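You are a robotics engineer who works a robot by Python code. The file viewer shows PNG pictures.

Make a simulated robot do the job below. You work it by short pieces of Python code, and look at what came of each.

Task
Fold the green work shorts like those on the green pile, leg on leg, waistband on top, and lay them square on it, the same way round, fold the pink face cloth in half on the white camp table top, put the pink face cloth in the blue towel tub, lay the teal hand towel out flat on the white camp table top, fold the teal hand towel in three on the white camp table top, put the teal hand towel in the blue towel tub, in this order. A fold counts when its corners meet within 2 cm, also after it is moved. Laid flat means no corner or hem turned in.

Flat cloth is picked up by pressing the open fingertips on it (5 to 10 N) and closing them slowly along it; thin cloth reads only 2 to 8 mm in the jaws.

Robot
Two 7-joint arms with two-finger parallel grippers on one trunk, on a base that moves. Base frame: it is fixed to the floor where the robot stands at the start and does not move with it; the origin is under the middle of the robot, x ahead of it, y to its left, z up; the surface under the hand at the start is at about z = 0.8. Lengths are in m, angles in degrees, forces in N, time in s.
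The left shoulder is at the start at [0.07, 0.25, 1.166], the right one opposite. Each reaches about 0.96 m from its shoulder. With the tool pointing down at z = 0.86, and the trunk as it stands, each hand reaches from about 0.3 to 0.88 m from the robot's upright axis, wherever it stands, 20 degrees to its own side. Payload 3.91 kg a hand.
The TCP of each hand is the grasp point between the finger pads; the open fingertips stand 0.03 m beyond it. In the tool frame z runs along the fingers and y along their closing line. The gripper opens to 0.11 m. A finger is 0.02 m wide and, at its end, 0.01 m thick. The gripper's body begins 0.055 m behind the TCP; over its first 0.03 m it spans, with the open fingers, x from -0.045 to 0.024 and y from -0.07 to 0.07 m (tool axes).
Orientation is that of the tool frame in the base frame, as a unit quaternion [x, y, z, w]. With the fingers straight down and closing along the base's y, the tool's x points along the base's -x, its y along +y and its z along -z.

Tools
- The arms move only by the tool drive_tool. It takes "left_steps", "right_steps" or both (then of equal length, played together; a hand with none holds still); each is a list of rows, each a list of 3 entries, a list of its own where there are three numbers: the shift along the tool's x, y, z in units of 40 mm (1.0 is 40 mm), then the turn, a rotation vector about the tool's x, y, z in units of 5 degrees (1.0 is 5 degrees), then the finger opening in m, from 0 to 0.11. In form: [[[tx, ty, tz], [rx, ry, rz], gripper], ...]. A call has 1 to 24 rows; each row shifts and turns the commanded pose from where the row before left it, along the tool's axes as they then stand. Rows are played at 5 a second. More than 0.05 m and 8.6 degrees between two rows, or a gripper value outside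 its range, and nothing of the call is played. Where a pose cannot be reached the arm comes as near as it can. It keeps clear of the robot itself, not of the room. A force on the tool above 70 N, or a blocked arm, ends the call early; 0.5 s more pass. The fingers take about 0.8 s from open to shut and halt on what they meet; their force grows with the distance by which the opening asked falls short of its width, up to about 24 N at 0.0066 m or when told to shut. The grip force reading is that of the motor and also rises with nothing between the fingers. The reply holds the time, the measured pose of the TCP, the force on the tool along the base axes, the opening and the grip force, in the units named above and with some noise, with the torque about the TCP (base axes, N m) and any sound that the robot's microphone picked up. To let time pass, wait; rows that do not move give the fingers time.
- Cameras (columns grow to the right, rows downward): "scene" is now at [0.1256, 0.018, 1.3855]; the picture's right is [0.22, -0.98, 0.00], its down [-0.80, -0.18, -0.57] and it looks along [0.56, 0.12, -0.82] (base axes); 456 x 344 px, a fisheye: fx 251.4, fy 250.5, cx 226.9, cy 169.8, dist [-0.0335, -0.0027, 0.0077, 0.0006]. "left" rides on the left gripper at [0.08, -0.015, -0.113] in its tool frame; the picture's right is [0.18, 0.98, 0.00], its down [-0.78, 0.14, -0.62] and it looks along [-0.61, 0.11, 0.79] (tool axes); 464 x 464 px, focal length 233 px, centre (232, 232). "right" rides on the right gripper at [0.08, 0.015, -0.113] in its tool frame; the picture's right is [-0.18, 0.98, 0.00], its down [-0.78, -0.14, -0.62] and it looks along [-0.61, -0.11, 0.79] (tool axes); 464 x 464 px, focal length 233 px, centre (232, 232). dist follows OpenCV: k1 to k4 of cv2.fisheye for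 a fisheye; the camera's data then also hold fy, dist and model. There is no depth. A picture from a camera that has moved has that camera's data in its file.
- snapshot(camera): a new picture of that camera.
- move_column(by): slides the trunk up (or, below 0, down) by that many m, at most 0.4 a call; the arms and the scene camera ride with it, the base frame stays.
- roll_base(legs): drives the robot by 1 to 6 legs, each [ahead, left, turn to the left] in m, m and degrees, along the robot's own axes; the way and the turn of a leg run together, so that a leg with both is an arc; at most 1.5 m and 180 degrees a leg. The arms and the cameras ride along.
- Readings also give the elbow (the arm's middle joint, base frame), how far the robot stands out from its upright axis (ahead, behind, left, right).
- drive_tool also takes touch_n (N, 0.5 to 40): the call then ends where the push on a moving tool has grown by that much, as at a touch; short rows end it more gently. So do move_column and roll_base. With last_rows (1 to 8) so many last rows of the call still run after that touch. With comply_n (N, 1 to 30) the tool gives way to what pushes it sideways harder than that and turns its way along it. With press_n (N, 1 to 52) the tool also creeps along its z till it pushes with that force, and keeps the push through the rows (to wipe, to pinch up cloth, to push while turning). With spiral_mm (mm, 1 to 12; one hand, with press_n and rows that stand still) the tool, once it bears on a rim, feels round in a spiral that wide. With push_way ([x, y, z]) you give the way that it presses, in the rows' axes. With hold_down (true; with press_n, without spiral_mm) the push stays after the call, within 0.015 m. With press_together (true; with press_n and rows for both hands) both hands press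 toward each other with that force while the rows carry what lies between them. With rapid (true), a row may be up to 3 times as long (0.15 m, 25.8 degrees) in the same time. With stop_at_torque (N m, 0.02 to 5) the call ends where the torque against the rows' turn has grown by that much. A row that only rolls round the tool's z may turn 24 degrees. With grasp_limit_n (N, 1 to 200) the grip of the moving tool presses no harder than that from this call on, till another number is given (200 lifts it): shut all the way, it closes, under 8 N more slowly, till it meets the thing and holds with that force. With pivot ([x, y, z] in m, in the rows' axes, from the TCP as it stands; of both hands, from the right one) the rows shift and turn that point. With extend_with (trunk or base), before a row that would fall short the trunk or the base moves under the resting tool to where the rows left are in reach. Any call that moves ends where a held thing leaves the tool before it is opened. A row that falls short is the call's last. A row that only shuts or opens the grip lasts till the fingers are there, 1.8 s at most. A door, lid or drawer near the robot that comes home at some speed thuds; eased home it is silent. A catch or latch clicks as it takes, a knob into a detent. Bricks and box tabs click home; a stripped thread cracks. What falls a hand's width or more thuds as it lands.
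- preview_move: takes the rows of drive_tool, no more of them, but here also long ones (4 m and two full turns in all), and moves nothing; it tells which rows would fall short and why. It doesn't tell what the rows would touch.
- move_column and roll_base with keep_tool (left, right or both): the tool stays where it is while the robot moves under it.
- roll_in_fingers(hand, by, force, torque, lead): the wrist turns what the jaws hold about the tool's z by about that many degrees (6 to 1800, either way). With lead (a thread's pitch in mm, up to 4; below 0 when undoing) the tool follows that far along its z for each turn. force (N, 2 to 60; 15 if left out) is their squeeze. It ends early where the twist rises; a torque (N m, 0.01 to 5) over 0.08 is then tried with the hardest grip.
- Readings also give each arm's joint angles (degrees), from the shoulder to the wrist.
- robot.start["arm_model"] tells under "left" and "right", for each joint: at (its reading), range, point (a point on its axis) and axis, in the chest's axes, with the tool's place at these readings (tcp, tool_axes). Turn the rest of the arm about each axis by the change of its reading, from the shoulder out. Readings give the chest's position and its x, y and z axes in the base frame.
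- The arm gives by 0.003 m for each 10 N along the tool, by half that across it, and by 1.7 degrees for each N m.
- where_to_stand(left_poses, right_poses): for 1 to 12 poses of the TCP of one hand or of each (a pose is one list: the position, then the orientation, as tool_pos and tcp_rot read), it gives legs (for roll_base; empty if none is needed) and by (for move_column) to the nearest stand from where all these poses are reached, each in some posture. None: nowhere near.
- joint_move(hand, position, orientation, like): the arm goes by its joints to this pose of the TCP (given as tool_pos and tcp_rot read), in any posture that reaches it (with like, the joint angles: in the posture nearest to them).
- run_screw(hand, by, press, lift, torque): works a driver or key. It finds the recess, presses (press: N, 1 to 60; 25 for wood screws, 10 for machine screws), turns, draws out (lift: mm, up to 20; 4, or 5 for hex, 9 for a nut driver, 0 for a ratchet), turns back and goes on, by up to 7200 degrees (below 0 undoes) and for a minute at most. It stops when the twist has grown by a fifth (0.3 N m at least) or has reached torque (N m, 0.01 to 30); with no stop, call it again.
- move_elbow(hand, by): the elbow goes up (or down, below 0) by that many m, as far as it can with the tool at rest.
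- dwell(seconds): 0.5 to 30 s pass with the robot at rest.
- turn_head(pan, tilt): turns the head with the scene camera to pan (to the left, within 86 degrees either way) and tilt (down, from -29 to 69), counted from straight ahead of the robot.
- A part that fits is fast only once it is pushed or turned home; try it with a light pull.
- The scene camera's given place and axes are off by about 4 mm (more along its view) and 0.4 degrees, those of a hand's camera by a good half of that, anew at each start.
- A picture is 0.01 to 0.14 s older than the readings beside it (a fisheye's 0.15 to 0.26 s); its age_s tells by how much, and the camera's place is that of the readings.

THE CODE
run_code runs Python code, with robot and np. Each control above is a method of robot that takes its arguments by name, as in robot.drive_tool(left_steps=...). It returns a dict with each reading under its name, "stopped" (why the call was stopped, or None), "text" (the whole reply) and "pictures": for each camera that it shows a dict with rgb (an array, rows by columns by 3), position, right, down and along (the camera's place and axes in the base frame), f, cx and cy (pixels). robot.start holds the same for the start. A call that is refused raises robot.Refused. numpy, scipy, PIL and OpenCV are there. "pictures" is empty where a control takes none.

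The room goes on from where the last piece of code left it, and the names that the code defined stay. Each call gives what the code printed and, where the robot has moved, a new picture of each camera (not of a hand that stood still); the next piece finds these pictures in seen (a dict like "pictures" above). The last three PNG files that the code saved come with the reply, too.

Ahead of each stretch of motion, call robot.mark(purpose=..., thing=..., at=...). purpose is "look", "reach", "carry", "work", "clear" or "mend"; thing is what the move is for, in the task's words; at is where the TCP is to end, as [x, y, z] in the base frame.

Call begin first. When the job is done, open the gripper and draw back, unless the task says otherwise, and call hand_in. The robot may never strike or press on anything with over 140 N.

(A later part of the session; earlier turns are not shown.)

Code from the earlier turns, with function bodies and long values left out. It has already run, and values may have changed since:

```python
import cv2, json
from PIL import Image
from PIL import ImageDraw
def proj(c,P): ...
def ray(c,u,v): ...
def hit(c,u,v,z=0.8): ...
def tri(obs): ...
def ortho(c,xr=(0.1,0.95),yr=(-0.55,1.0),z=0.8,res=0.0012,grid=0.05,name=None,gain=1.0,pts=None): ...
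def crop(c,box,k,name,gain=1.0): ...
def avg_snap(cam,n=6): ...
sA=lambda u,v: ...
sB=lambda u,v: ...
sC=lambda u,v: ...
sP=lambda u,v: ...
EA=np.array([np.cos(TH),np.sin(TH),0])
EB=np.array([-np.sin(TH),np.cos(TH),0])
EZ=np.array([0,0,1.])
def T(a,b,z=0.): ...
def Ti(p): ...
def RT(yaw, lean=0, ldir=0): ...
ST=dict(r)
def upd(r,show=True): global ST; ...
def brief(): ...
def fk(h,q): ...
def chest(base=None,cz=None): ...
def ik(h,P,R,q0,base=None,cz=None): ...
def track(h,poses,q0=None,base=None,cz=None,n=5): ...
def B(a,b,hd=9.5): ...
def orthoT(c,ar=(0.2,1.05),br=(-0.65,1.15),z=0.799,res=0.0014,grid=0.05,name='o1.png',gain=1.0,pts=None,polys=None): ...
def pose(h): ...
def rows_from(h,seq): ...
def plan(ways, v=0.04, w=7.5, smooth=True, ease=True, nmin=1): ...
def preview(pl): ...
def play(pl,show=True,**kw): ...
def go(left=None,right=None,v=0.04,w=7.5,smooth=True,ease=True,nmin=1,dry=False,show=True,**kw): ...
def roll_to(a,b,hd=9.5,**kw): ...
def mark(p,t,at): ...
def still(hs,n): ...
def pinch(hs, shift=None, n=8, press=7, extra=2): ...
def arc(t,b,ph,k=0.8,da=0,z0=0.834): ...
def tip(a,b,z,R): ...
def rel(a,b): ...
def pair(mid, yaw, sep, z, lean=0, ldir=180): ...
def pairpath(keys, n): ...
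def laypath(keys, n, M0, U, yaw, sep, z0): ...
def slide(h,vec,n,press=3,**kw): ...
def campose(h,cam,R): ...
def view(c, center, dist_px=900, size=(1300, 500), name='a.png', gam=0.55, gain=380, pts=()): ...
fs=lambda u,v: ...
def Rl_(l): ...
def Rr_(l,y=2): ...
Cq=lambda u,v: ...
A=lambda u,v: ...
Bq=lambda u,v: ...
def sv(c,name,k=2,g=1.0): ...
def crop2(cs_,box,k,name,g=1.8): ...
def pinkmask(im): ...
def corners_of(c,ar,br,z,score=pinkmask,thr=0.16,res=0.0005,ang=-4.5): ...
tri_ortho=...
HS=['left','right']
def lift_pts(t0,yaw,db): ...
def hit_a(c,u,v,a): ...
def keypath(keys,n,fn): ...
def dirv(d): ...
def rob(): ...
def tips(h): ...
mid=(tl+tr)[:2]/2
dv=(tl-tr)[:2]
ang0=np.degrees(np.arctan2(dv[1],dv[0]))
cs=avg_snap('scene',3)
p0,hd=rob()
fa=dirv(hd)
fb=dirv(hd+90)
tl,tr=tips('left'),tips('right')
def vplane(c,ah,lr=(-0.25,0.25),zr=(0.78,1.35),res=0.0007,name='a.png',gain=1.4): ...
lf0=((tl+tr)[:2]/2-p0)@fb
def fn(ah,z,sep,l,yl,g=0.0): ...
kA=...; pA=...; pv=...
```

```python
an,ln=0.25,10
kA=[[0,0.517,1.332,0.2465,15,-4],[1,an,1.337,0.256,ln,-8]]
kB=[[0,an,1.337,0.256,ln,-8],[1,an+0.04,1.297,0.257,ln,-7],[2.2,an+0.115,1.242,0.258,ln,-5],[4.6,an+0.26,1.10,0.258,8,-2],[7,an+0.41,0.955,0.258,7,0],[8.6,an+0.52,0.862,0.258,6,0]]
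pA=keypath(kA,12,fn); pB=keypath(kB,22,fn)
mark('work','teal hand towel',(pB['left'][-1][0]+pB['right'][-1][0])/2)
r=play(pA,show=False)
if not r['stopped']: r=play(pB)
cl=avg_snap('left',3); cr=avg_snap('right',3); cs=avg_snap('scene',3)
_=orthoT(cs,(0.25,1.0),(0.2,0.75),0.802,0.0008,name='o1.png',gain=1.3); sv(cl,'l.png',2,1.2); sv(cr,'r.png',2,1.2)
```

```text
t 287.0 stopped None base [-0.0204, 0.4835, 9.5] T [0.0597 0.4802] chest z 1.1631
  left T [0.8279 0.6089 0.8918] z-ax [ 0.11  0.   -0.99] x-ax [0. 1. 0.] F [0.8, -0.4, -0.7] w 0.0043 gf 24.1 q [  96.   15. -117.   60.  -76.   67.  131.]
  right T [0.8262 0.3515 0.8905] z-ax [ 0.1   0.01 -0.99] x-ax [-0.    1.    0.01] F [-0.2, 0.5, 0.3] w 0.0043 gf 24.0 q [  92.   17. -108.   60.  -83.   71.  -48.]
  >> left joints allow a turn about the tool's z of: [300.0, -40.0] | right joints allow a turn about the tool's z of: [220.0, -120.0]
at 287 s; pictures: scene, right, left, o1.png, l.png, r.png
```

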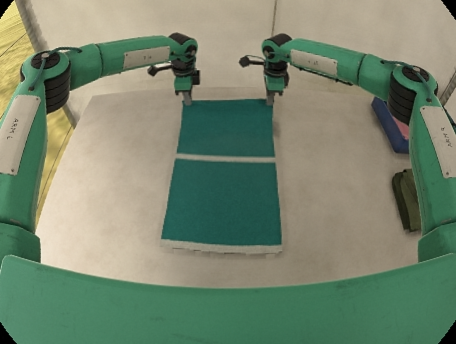

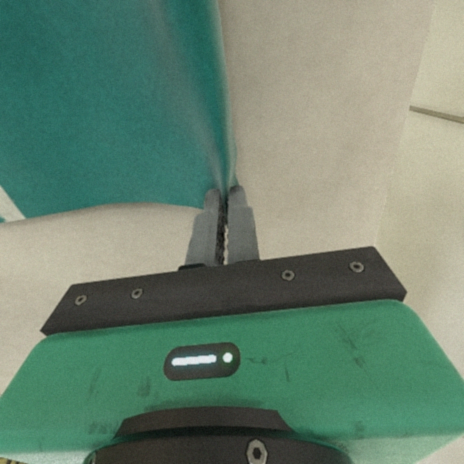

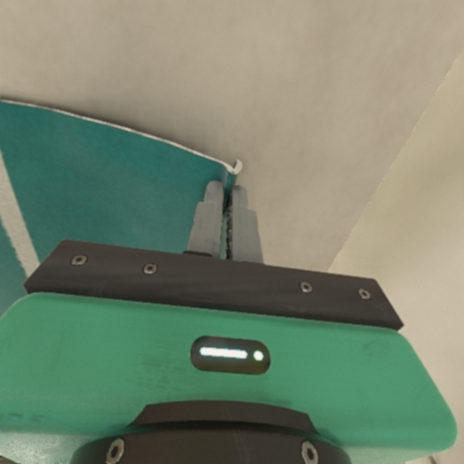

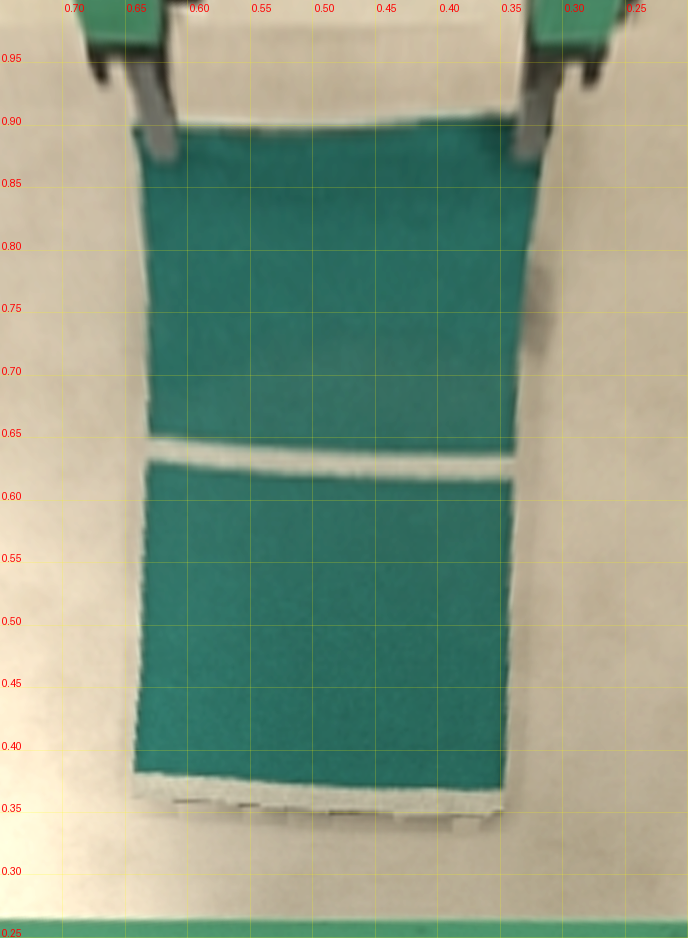

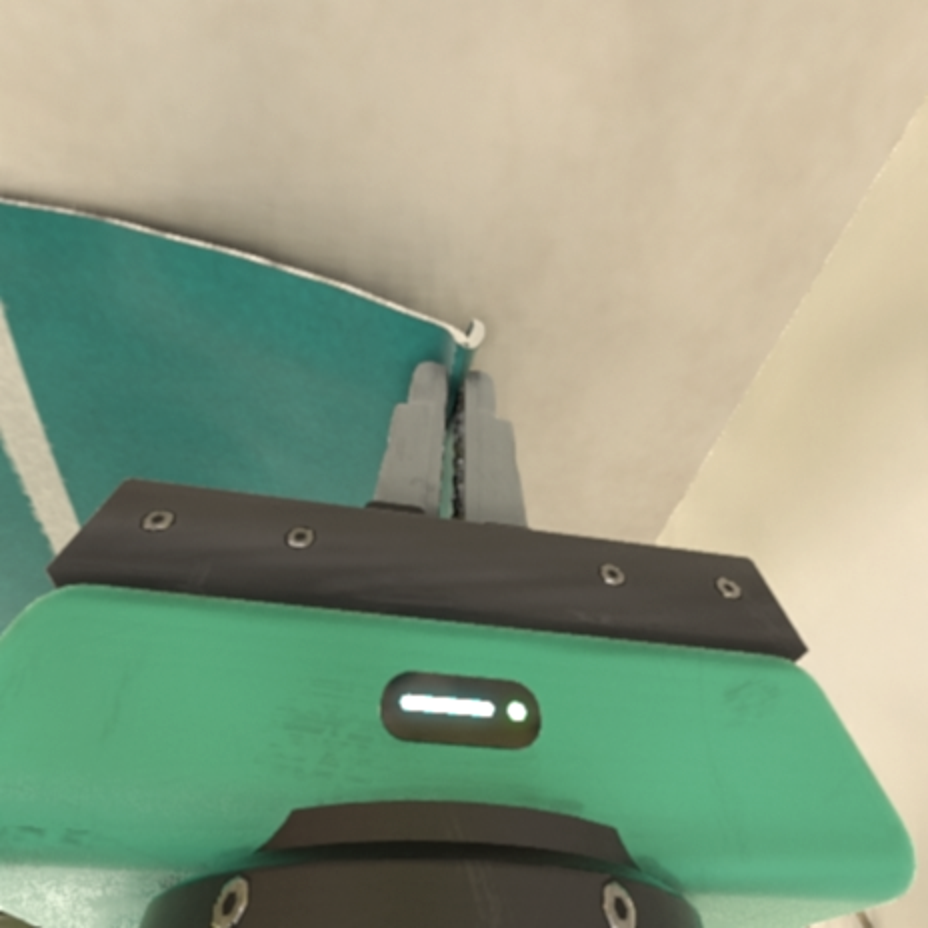

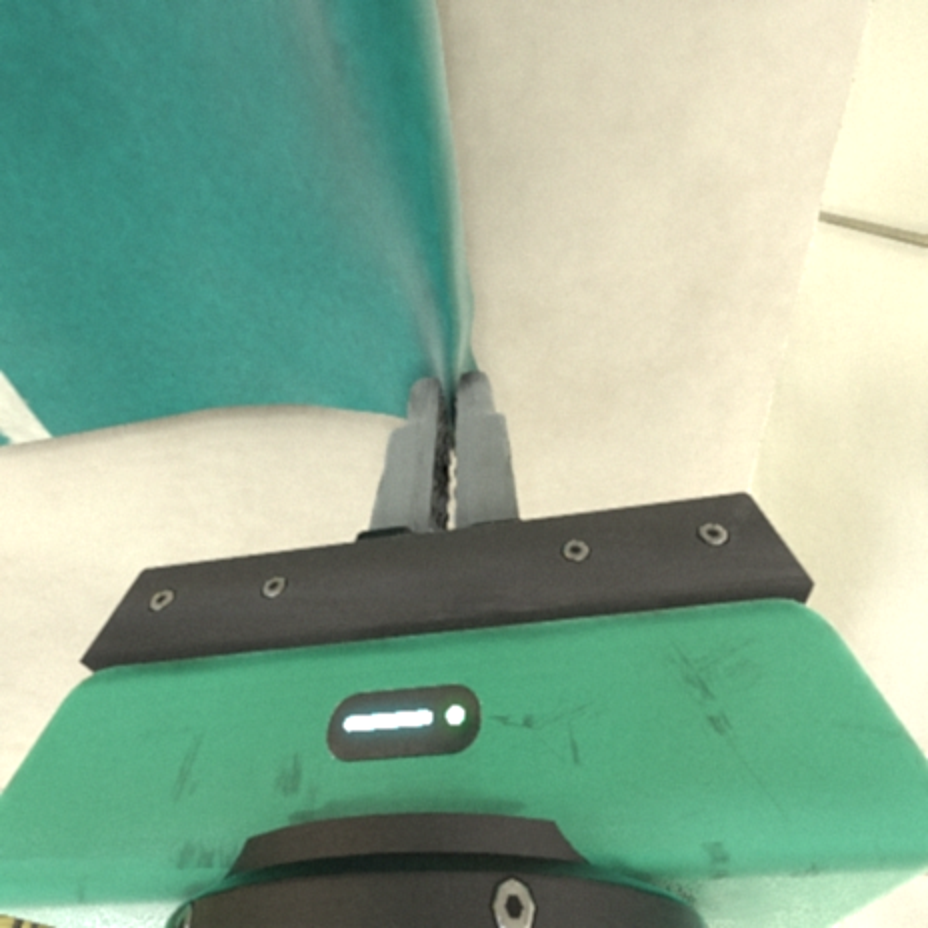

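```python
kC=[[0,0.77,0.862,0.258,6,0],[1.3,0.779,0.843,0.258,22,0],[2.2,0.773,0.827,0.258,28,0],[3,0.769,0.815,0.258,28,0],[4.2,0.792,0.814,0.258,28,0]]
pC=keypath(kC,11,fn); pv=preview(pC)
if 'every row' in pv['text']:
    mark('work','teal hand towel',(pC['left'][-1][0]+pC['right'][-1][0])/2)
    r=play(pC)
    cl=avg_snap('left',3); cr=avg_snap('right',3)
    crop2([cl,cr],(130,90,330,270),3,'a.png',1.3)
```

```text
rows 11 every row is in reach
t 289.9 stopped None base [-0.0204, 0.4835, 9.5] T [0.0597 0.4802] chest z 1.1638
  left T [0.8373 0.606  0.8407] z-ax [ 0.46  0.   -0.89] x-ax [-0.01  1.   -0.  ] F [0.4, -1.0, 0.1] w 0.0043 gf 23.7 q [  91.   20. -116.   72. -108.   50.  155.]
  right T [0.8366 0.3483 0.84  ] z-ax [ 0.47 -0.   -0.88] x-ax [0. 1. 0.] F [-0.5, 0.8, 0.6] w 0.0043 gf 24.0 q [  91.   21. -117.   73. -108.   50.  -25.]
  >> left joints allow a turn about the tool's z of: [330.0, -20.0] | right joints allow a turn about the tool's z of: [210.0, -150.0]
at 290 s; pictures: scene, right, left, a.png
```

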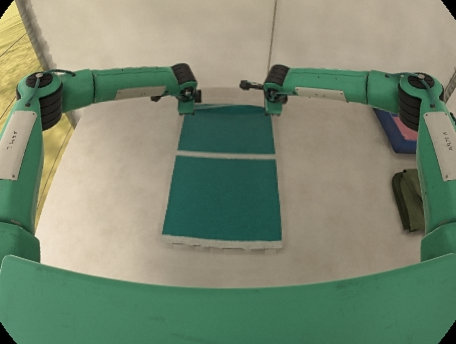

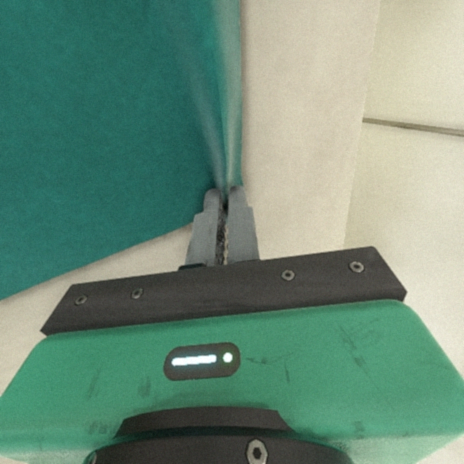

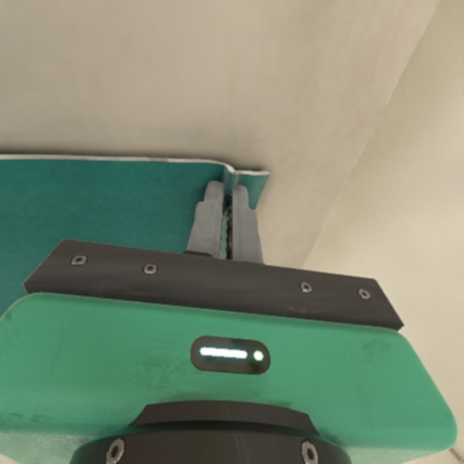

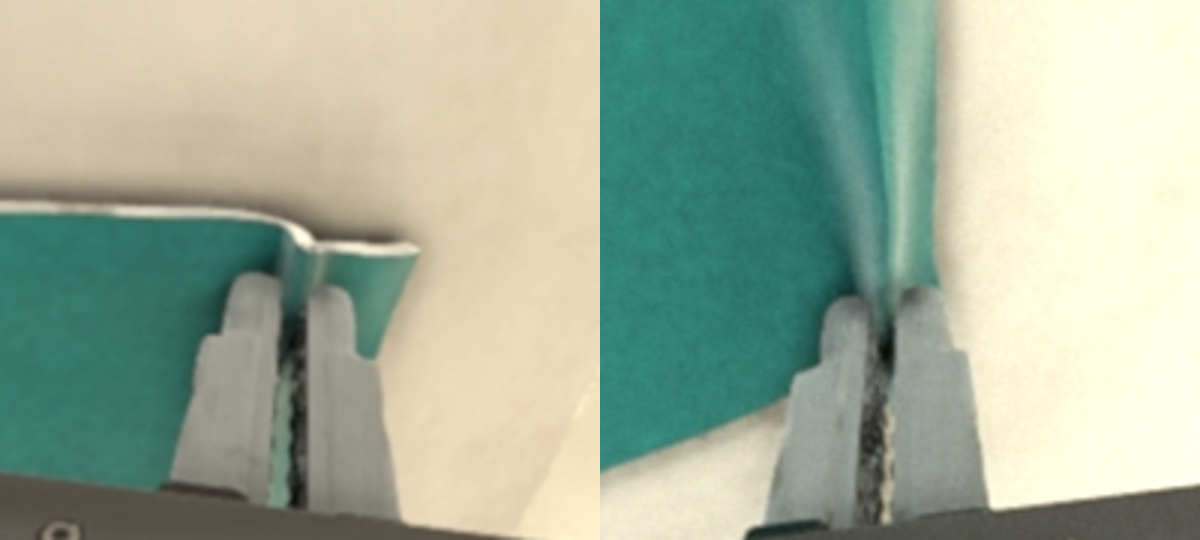

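```python
kD=[[0,0.792,0.814,0.258,28,0,0.004],[1,0.801,0.819,0.258,26,0,0.022],[2,0.81,0.826,0.258,22,0,0.04],[3,0.805,0.86,0.258,12,0,0.04],[4.6,0.75,0.93,0.258,0,0,0.036]]
pD=keypath(kD,10,fn); pv=preview(pD)
if 'every row' in pv['text']:
    mark('clear','teal hand towel',(pD['left'][-1][0]+pD['right'][-1][0])/2)
    r=play(pD)
    cl=avg_snap('left',3); cr=avg_snap('right',3); cs=avg_snap('scene',4)
    tri_ortho((cs,cl,cr),(0.3,0.98),(0.28,0.70),0.8025,0.0009,gain=1.3)
    sv(cl,'l.png',2,1.2)
```

```text
rows 10 every row is in reach
t 292.3 stopped None base [-0.0204, 0.4835, 9.5] T [0.0597 0.4802] chest z 1.1637
  left T [0.8094 0.6068 0.9594] z-ax [ 0.01 -0.   -1.  ] x-ax [ 0.  1. -0.] F [1.0, -0.3, -0.4] w 0.0363 gf 0.0 q [  96.   18. -105.   61.  -78.   81.  131.]
  right T [0.8099 0.3478 0.9609] z-ax [ 0. -0. -1.] x-ax [-0.01  1.   -0.  ] F [-0.1, -0.1, 0.7] w 0.0355 gf 0.0 q [  97.   18. -106.   60.  -78.   81.  -50.]
  >> left joints allow a turn about the tool's z of: [300.0, -40.0] | right joints allow a turn about the tool's z of: [230.0, -120.0]
at 292 s; pictures: scene, right, left, o1.png, l.png
```

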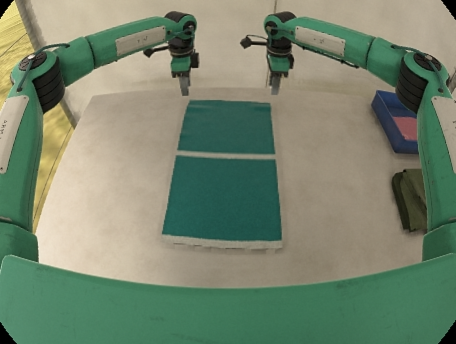

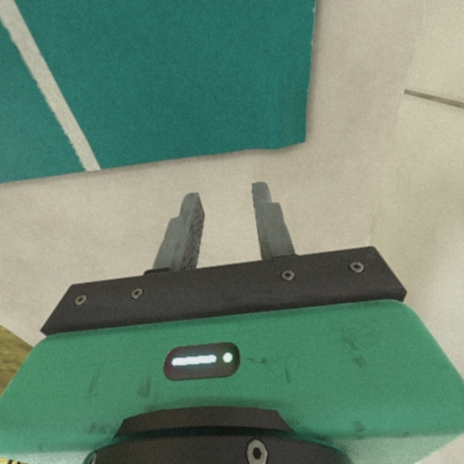

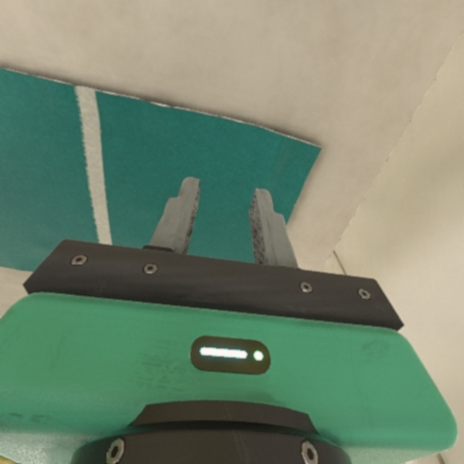

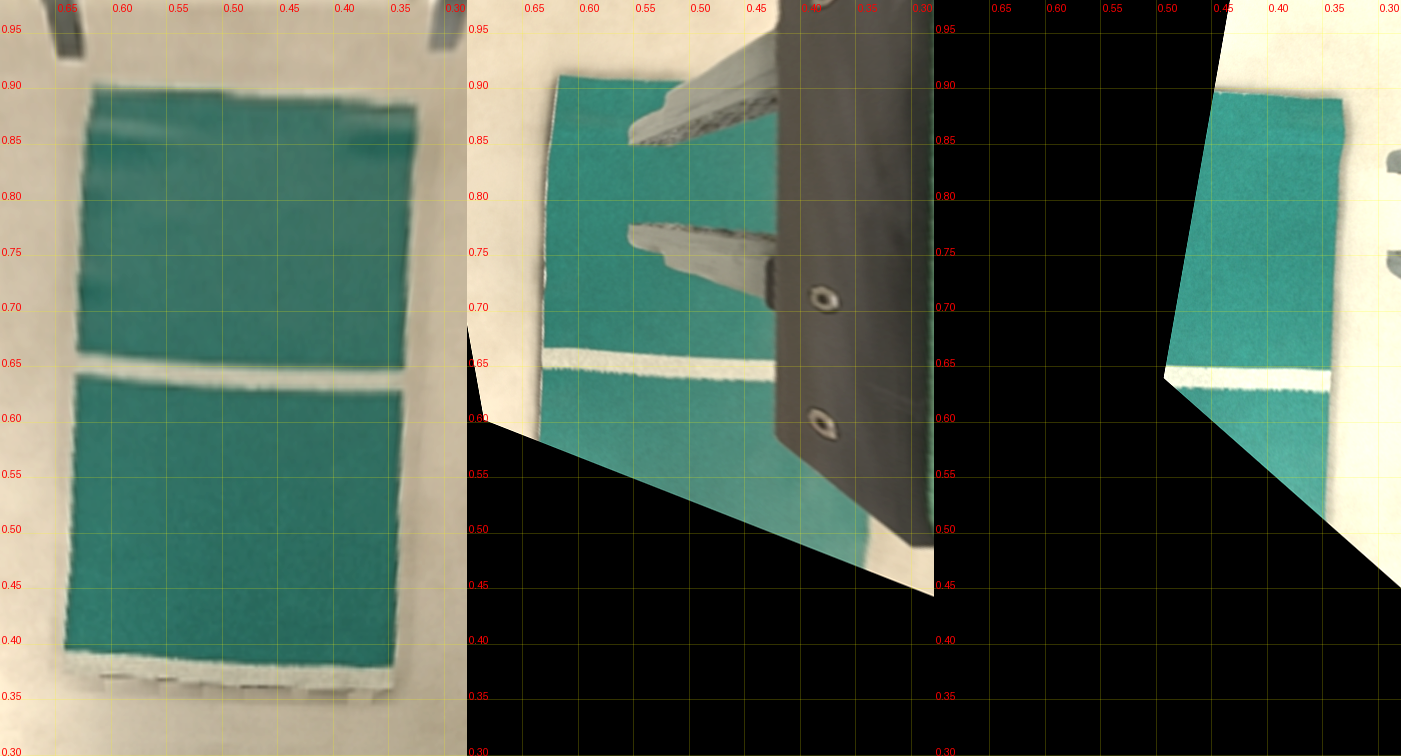

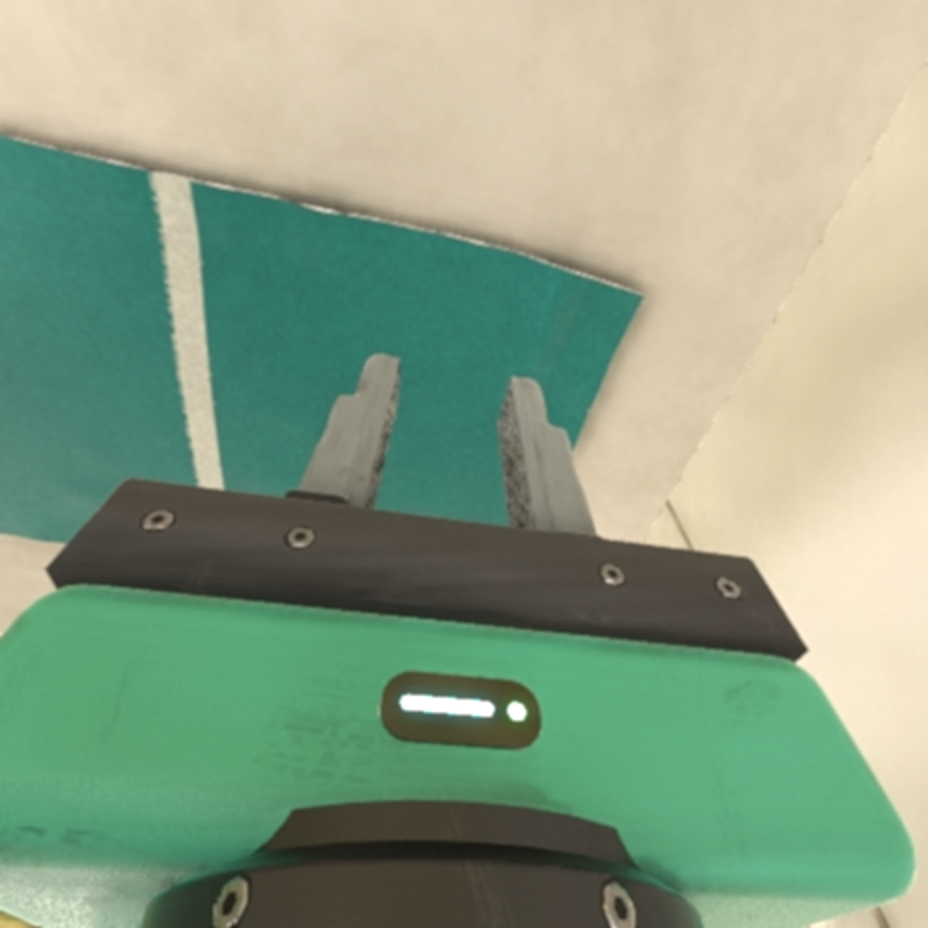

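```python
flat_ref=(cl,cr,cs)
mark('reach','teal hand towel',T(0.385,0.495,0.835))
r=roll_to(-0.012,0.49,hd=9.5)
cs=avg_snap('scene',5)
_=orthoT(cs,(0.32,0.94),(0.30,0.68),0.8025,0.0006,name='o1.png',gain=1.3)
def tealmask(im):
    im=im.astype(float); return (im[...,1]-im[...,0])/(im[...,0]+im[...,1]+1)
im,As,Bs=orthoT(cs,(0.32,0.94),(0.30,0.68),0.8025,0.0005,name=None); s=im[...,0].astype(float)
def crossings(prof,xs):
    lo,hi=np.percentile(prof,20),np.percentile(prof,99); th=(lo+np.percentile(prof,95))/2; k=np.nonzero(np.diff((prof>th).astype(int)))[0]; return np.round(xs[k],4)
for b in (0.61,0.5,0.37):
    j=np.argmin(abs(Bs-b)); print('b',b,crossings(s[:,j-8:j+8].mean(1),As))
for a in (0.41,0.6,0.72,0.86):
    i=np.argmin(abs(As-a)); print('a',a,crossings(s[i-8:i+8].mean(0),Bs))
```

```text
t 293.9 stopped None base [-0.0982, 0.4816, 9.5] T [-0.0174  0.4912] chest z 1.1637
  left T [0.7374 0.6166 0.9585] z-ax [ 0.01 -0.   -1.  ] x-ax [ 0.  1. -0.] F [0.7, -0.2, -0.5] w 0.0363 gf 0.1 q [  96.   18. -105.   61.  -78.   81.  131.]
  right T [0.7386 0.3577 0.9593] z-ax [-0. -0. -1.] x-ax [-0.01  1.   -0.  ] F [0.1, 0.2, 0.4] w 0.0355 gf 0.0 q [  97.   18. -106.   60.  -78.   81.  -50.]
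b 0.61 [0.9    0.6605 0.642  0.3935]
b 0.5 [0.8935 0.651  0.6325 0.3855]
b 0.37 [0.885  0.647  0.6285 0.381 ]
a 0.41 [0.641 0.344]
a 0.6 [0.632  0.3385]
a 0.72 [0.63  0.334]
a 0.86 [0.6565 0.6375 0.6225 0.3235]
at 294 s; pictures: scene, right, left, o1.png
```

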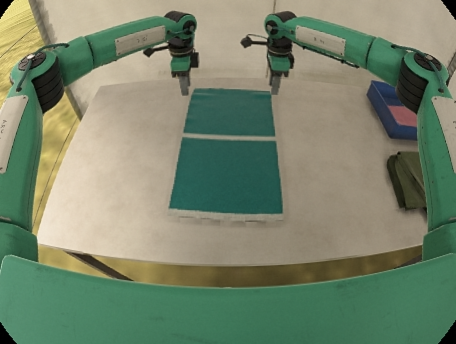

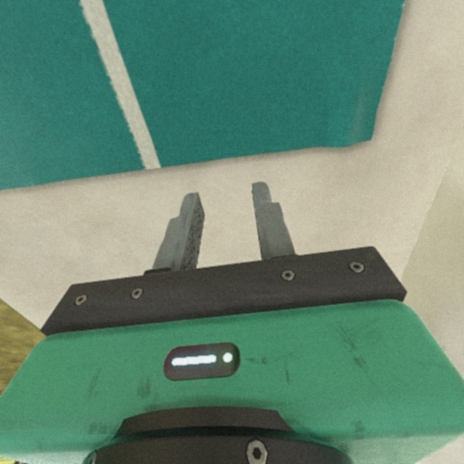

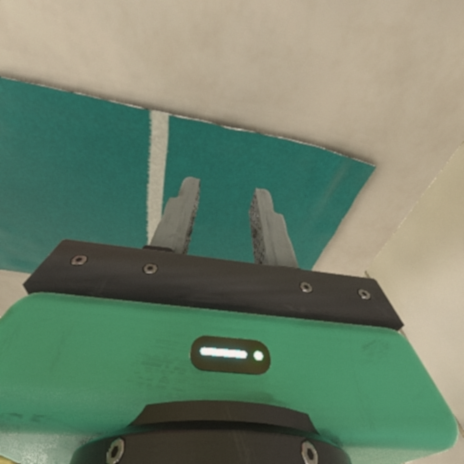

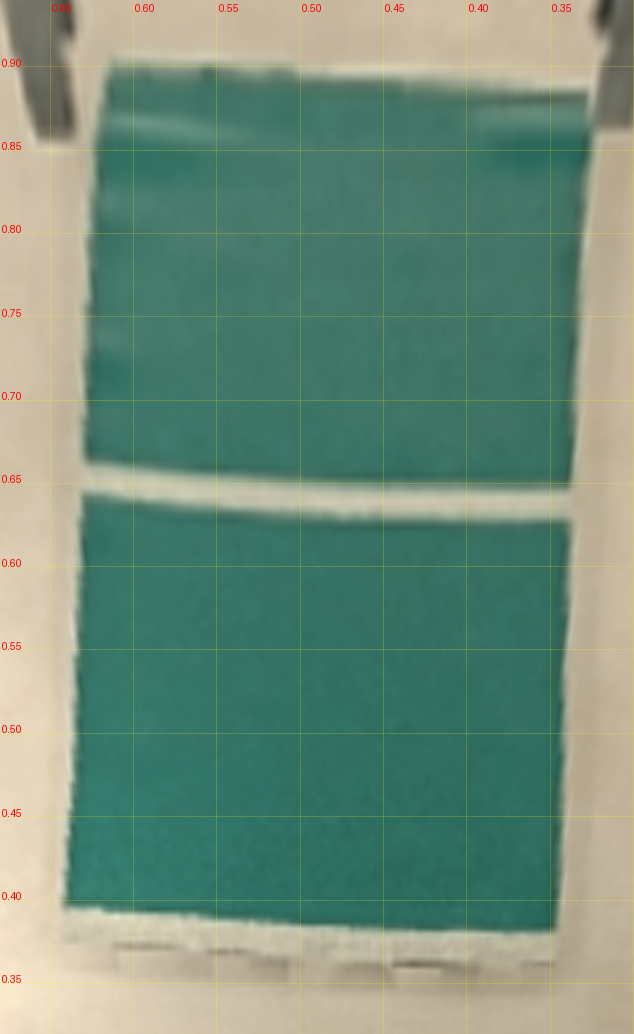

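```python
TD=-2.5; ud=dirv(TD); vd=dirv(TD+90)
WG=0.032
def near_grips(NL,NR,z,gat=0.028,lat=0.018,sk=15):
    out={}
    for h,C,sg in (('left',NL,-1),('right',NR,1)):
        cd=TD+sg*sk; R=RT(cd-90,3.5,cd); c=np.array(C)+ud*gat+vd*sg*lat-dirv(cd)*WG/2
        out[h]=(tip(*c,z,R),R,WG)
    return out
g=near_grips((0.384,0.650),(0.365,0.354),0.84)
mid=lambda h,da,z:(T(*(Ti(g[h][0])[:2]+[da,0]),z),None,None)
wl=[(T(0.52,0.63,0.935),RT(-101),0.034),g['left']]; wr=[(T(0.51,0.365,0.935),RT(-83),0.034),g['right']]
pv=go(left=wl,right=wr,dry=True)
if 'every row' in pv['text']:
    go(left=wl,right=wr)
    cl=avg_snap('left',4); cr=avg_snap('right',4)
    orthoT(cl,(0.34,0.46),(0.56,0.68),0.803,0.0002,0.01,'o1.png',1.0,pts=[tips('left')]); orthoT(cr,(0.32,0.44),(0.32,0.44),0.803,0.0002,0.01,'o2.png',1.0,pts=[tips('right')])
```

```text
rows 11 every row is in reach
t 296.7 stopped None base [-0.0981, 0.4816, 9.5] T [-0.0173  0.4912] chest z 1.1629
  left T [0.3928 0.6373 0.8703] z-ax [ 0.06 -0.02 -1.  ] x-ax [0.3  0.95 0.  ] F [0.9, -0.1, 0.1] w 0.0331 gf 0.0 q [  96.   41. -116.  132. -105.   70.  165.]
  right T [0.3755 0.3676 0.8704] z-ax [ 0.06  0.02 -1.  ] x-ax [-0.22  0.98  0.01] F [0.2, 0.3, 0.8] w 0.0324 gf 0.1 q [  96.   36. -116.  133. -106.   70.   -3.]
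  >> left joints allow a turn about the tool's z of: [340.0, -10.0] | right joints allow a turn about the tool's z of: [180.0, -180.0]
at 297 s; pictures: scene, right, left, o1.png, o2.png
```

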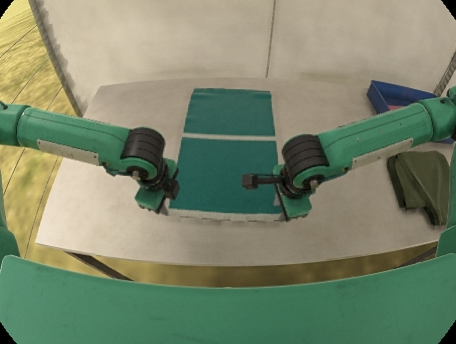

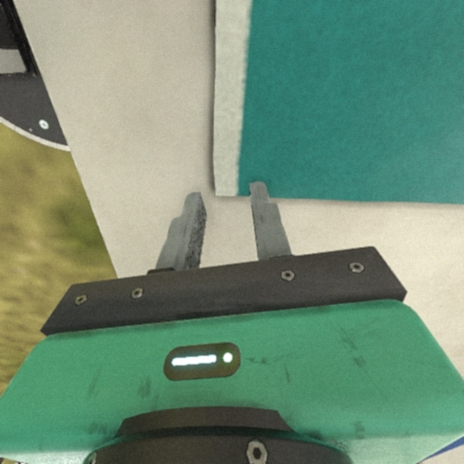

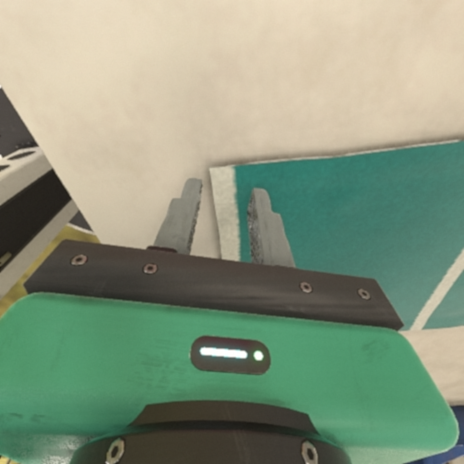

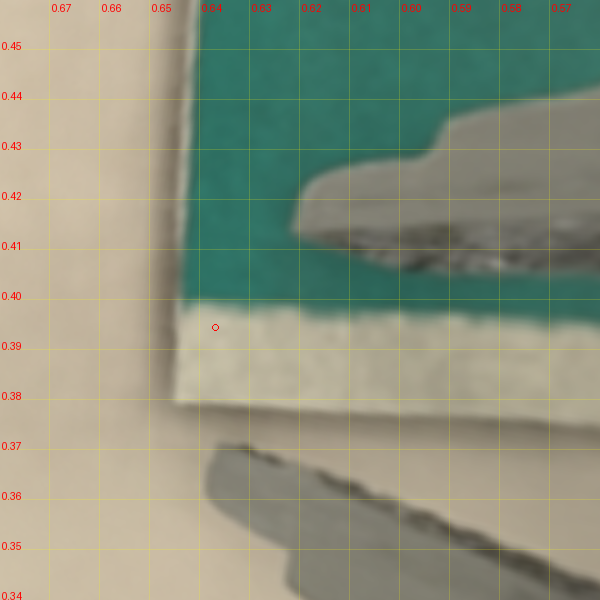

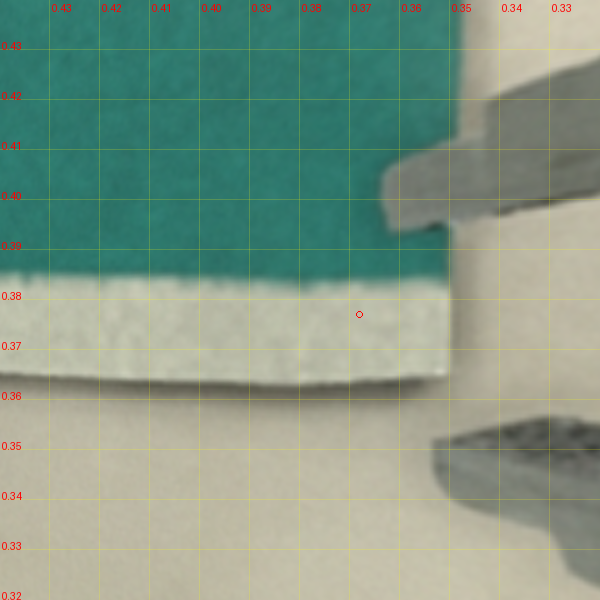

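```python
NL=np.array([0.3794,0.6452]); NR=np.array([0.3637,0.350])
g=near_grips(NL,NR,0.807)
go(left=[g['left']],right=[g['right']],v=0.018,show=False)
r=upd(robot.drive_tool(**still(HS,4),press_n=7))
r=pinch(HS,shift={'left':T(*dirv(TD-15))*0.0135,'right':T(*dirv(TD+15))*0.0135},n=6,press=7)
cl=avg_snap('left',3); cr=avg_snap('right',3)
crop2([cl,cr],(170,130,290,250),5,'a.png',1.1)
```

```text
t 298.8 stopped None base [-0.0981, 0.4816, 9.5] T [-0.0173  0.4912] chest z 1.1632
  left T [0.39   0.6304 0.833 ] z-ax [ 0.06 -0.02 -1.  ] x-ax [0.3  0.95 0.  ] F [1.0, 0.3, 5.2] w 0.0331 gf 0.5 q [  91.   39. -117.  130. -111.   69.  167.]
  right T [0.3755 0.3627 0.8329] z-ax [ 0.07  0.01 -1.  ] x-ax [-0.21  0.98 -0.  ] F [0.5, -0.7, 5.7] w 0.0324 gf 0.1 q [  92.   36. -119.  131. -112.   68.   -2.]
  >> left joints allow a turn about the tool's z of: [350.0, -10.0] | right joints allow a turn about the tool's z of: [200.0, -180.0]
t 300.5 stopped None base [-0.0982, 0.4816, 9.5] T [-0.0174  0.4912] chest z 1.163
  left T [0.4019 0.6262 0.8335] z-ax [ 0.06 -0.02 -1.  ] x-ax [0.31 0.95 0.  ] F [-0.9, -0.2, 7.3] w 0.0043 gf 6.8 q [  91.   38. -116.  128. -110.   68.  166.]
  right T [0.3876 0.366  0.8337] z-ax [ 0.07  0.01 -1.  ] x-ax [-0.22  0.98 -0.01] F [-0.5, 0.5, 7.1] w 0.0039 gf 8.8 q [  92.   35. -118.  129. -111.   68.   -4.]
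  >> left joints allow a turn about the tool's z of: [350.0, -10.0] | right joints allow a turn about the tool's z of: [200.0, -180.0]
at 301 s; pictures: scene, right, left, a.png
```

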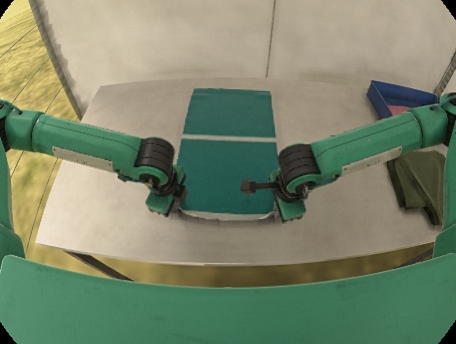

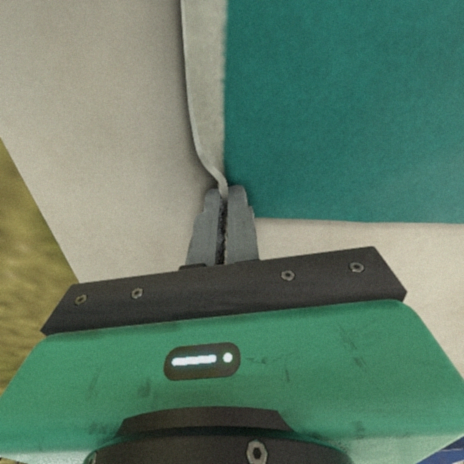

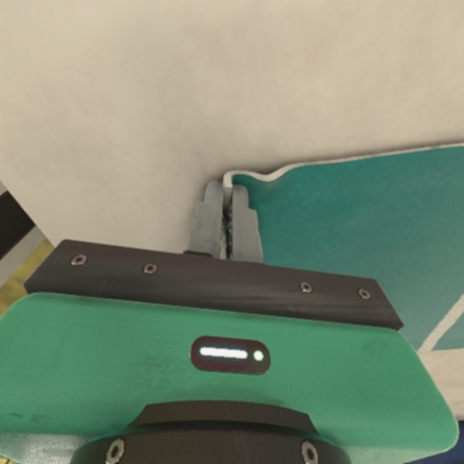

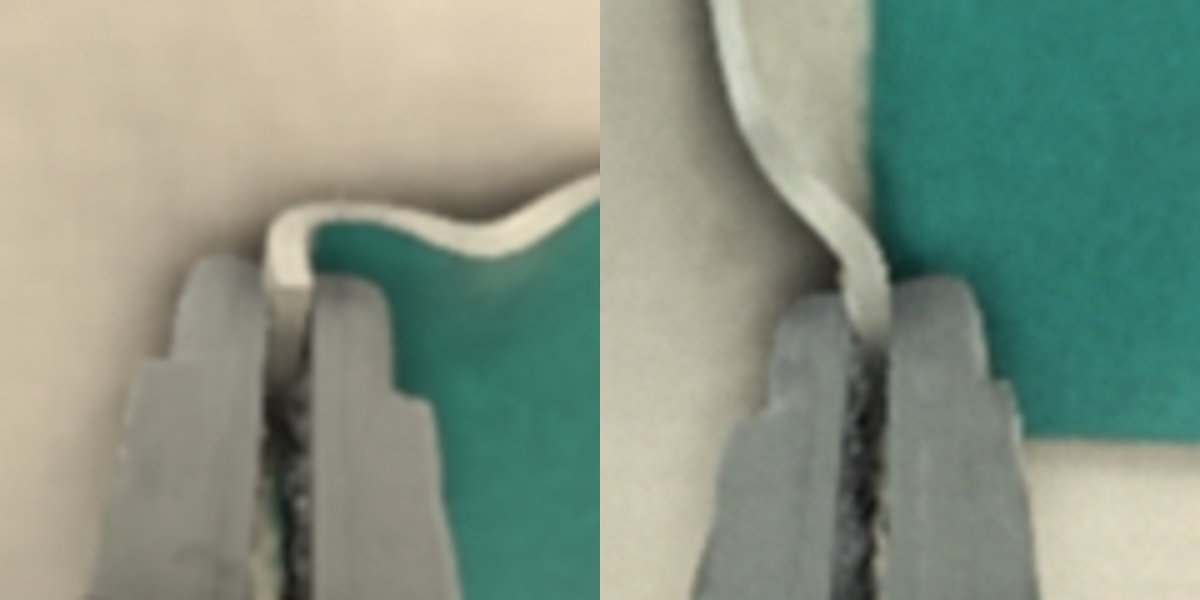

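```python
tl,tr=tips('left'),tips('right'); print(tl,tr)
uf=dirv(-2.0)
def fn(du,h,l,sk,dsep=0.0,g=0.0):
    Rl=RT(TD-sk-90,l,TD-sk*0.0); Rr=RT(TD+sk-90,l,TD)
    return {'left':(tip(*(tl[:2]+uf*du+vd*dsep/2),0.80+h,Rl),Rl,g),'right':(tip(*(tr[:2]+uf*du-vd*dsep/2),0.80+h,Rr),Rr,g)}
kF=[[0,0,0.0035,3.5,15,0],[1,0.024,0.05,6,11,-0.001],[2.5,0.086,0.11,5,4,-0.001],[3.8,0.151,0.134,0,0,-0.001],[5.1,0.216,0.115,-8,0,-0.001],[6.6,0.271,0.062,-16,0,-0.001],[7.5,0.294,0.03,-20,0,-0.001]]
pF=keypath(kF,20,fn); pv=preview(pF)
if 'every row' in pv['text']:
    mark('work','teal hand towel',(pF['left'][-1][0]+pF['right'][-1][0])/2)
    r=play(pF)
    cl=avg_snap('left',3); cr=avg_snap('right',3); cs=avg_snap('scene',4)
    tri_ortho((cs,cl,cr),(0.5,0.95),(0.28,0.70),0.804,0.0009,gain=1.3,pts=[tips('left'),tips('right')])
    sv(cl,'l.png',2,1.2); sv(cr,'r.png',2,1.2)
```

```text
[0.4036 0.6256 0.8036] [0.3897 0.3663 0.8038]
rows 20 every row is in reach
t 305.1 stopped None base [-0.0982, 0.4816, 9.5] T [-0.0174  0.4912] chest z 1.1645
  left T [0.7096 0.6165 0.8571] z-ax [-0.34  0.01 -0.94] x-ax [ 0.04  1.   -0.  ] F [0.9, -0.5, -0.3] w 0.0035 gf 5.1 q [  85.   10. -105.   42.  -72.   93.  118.]
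  right T [0.6951 0.3555 0.8544] z-ax [-0.35  0.02 -0.94] x-ax [0.04 1.   0.  ] F [-0.3, 0.5, 0.4] w 0.0031 gf 7.8 q [  86.   13. -105.   48.  -70.   91.  -54.]
  >> left joints allow a turn about the tool's z of: [290.0, -50.0] | right joints allow a turn about the tool's z of: [230.0, -110.0]
at 305 s; pictures: scene, right, left, o1.png, l.png, r.png
```

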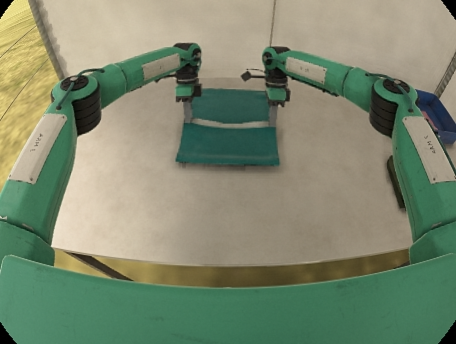

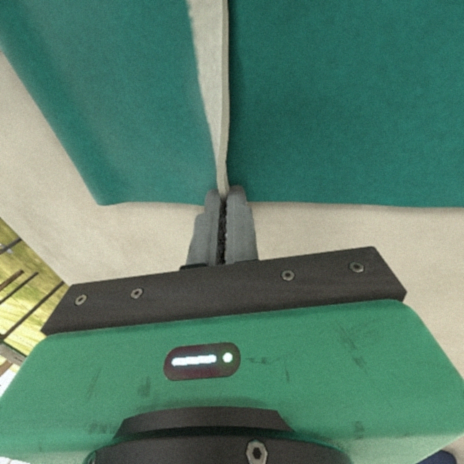

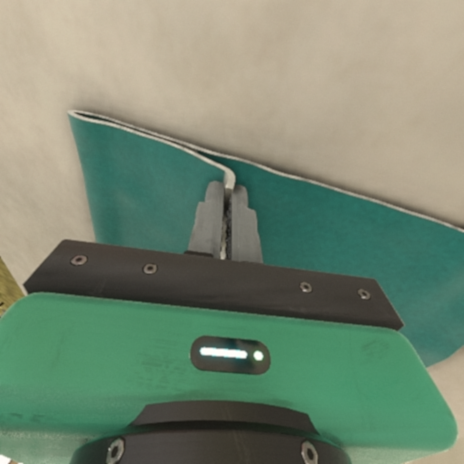

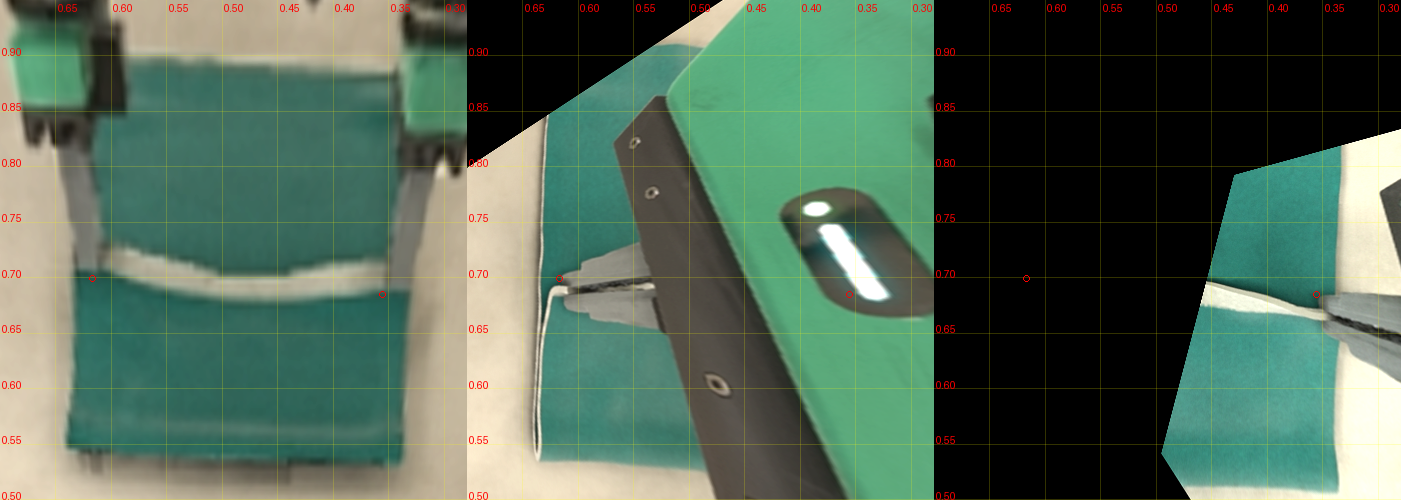

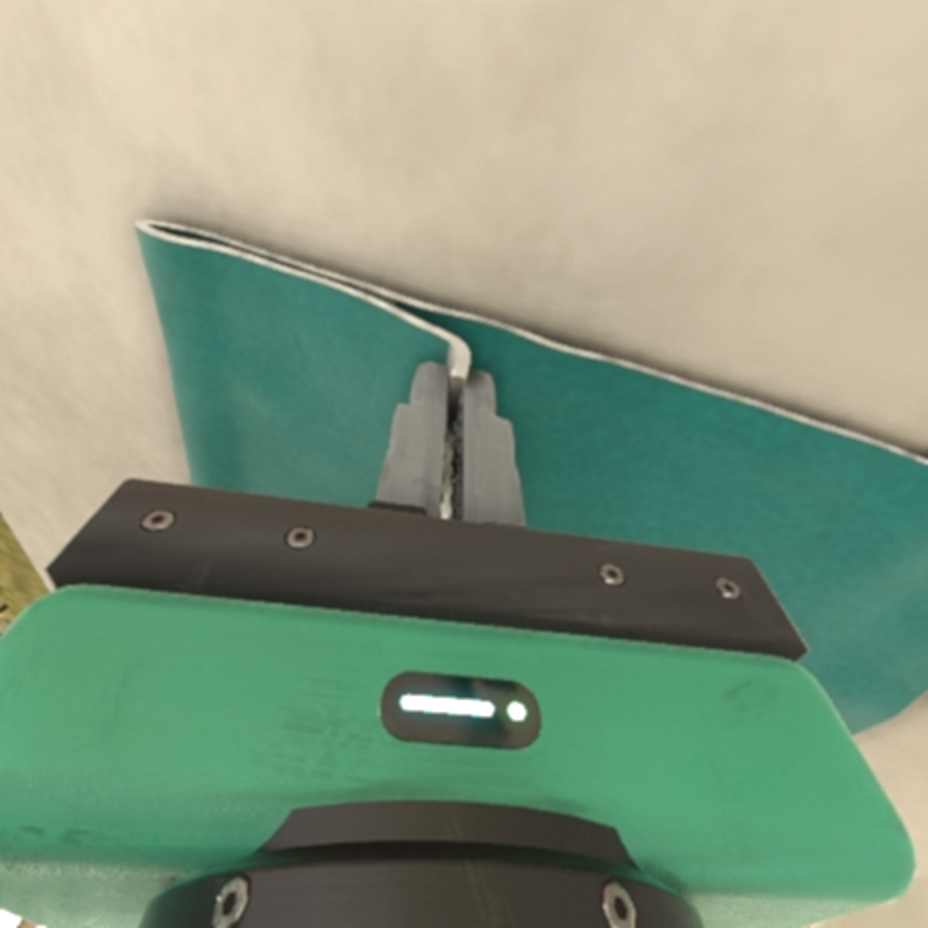

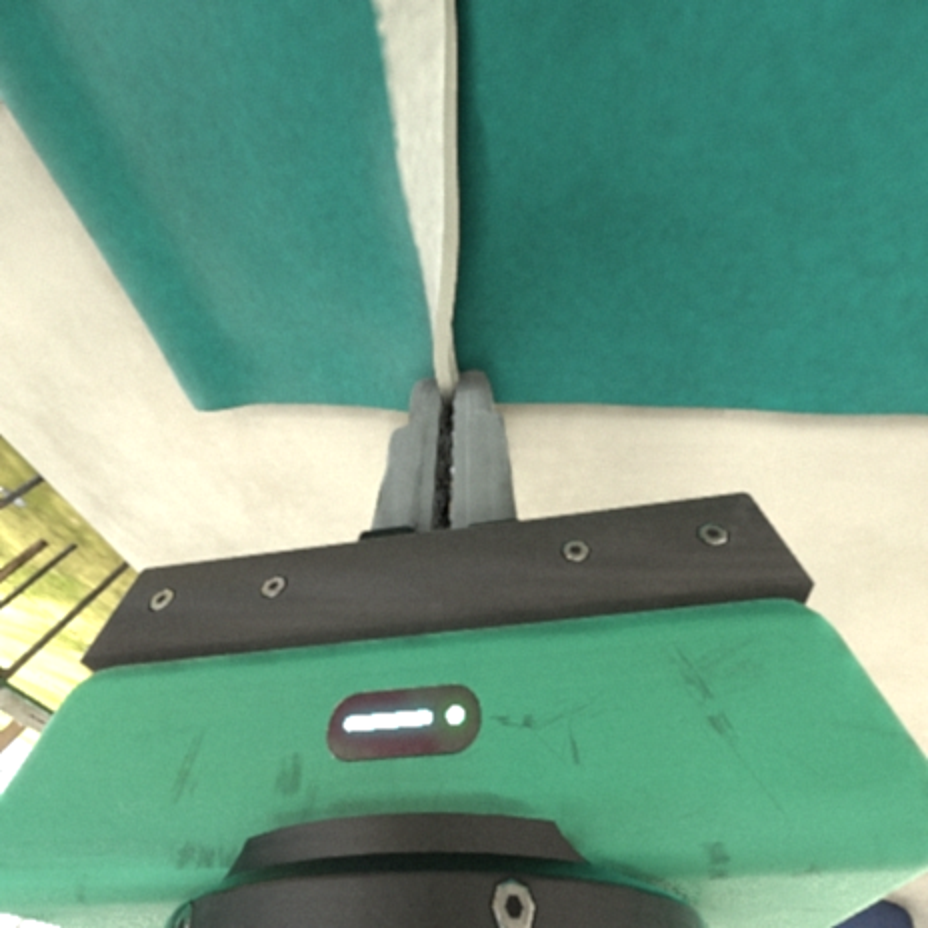

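```python
kG=[[0,0.294,0.03,-20,0,-0.001,0],[1,0.3005,0.0155,-20,0,-0.001,0]]
kH=[[0,0.3005,0.0155,-20,0,-0.001,0.004],[1,0.308,0.019,-19,0,-0.001,0.022],[2,0.318,0.024,-15,0,-0.001,0.04],[3,0.33,0.05,-7,0,-0.001,0.04],[4.2,0.35,0.085,0,0,-0.001,0.034]]
pG=keypath(kG,3,fn); pH=keypath(kH,9,fn); pv=preview({h:pG[h]+pH[h] for h in HS})
if 'every row' in pv['text']:
    play(pG,show=False)
    mark('clear','teal hand towel',(pH['left'][-1][0]+pH['right'][-1][0])/2)
    r=play(pH)
    cl=avg_snap('left',3); cr=avg_snap('right',3); cs=avg_snap('scene',4)
    tri_ortho((cs,cl,cr),(0.5,0.95),(0.28,0.70),0.806,0.0009,gain=1.3,pts=[tips('left'),tips('right')])
    sv(cl,'l.png',2,1.2); sv(cr,'r.png',2,1.2)
```

```text
rows 12 every row is in reach
t 309.5 stopped None base [-0.0981, 0.4816, 9.5] T [-0.0173  0.4912] chest z 1.1632
  left T [0.753  0.613  0.9154] z-ax [-0. -0. -1.] x-ax [ 0.05  1.   -0.  ] F [0.7, -0.5, -0.5] w 0.0335 gf 0.0 q [  92.   15. -105.   54.  -80.   79.  125.]
  right T [0.7396 0.3538 0.9147] z-ax [ 0.01  0.   -1.  ] x-ax [0.05 1.   0.  ] F [0.1, 0.2, 0.6] w 0.0331 gf 0.0 q [  94.   18. -108.   60.  -78.   77.  -47.]
  >> left joints allow a turn about the tool's z of: [290.0, -50.0] | right joints allow a turn about the tool's z of: [220.0, -120.0]
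at 310 s; pictures: scene, right, left, o1.png, l.png, r.png
```

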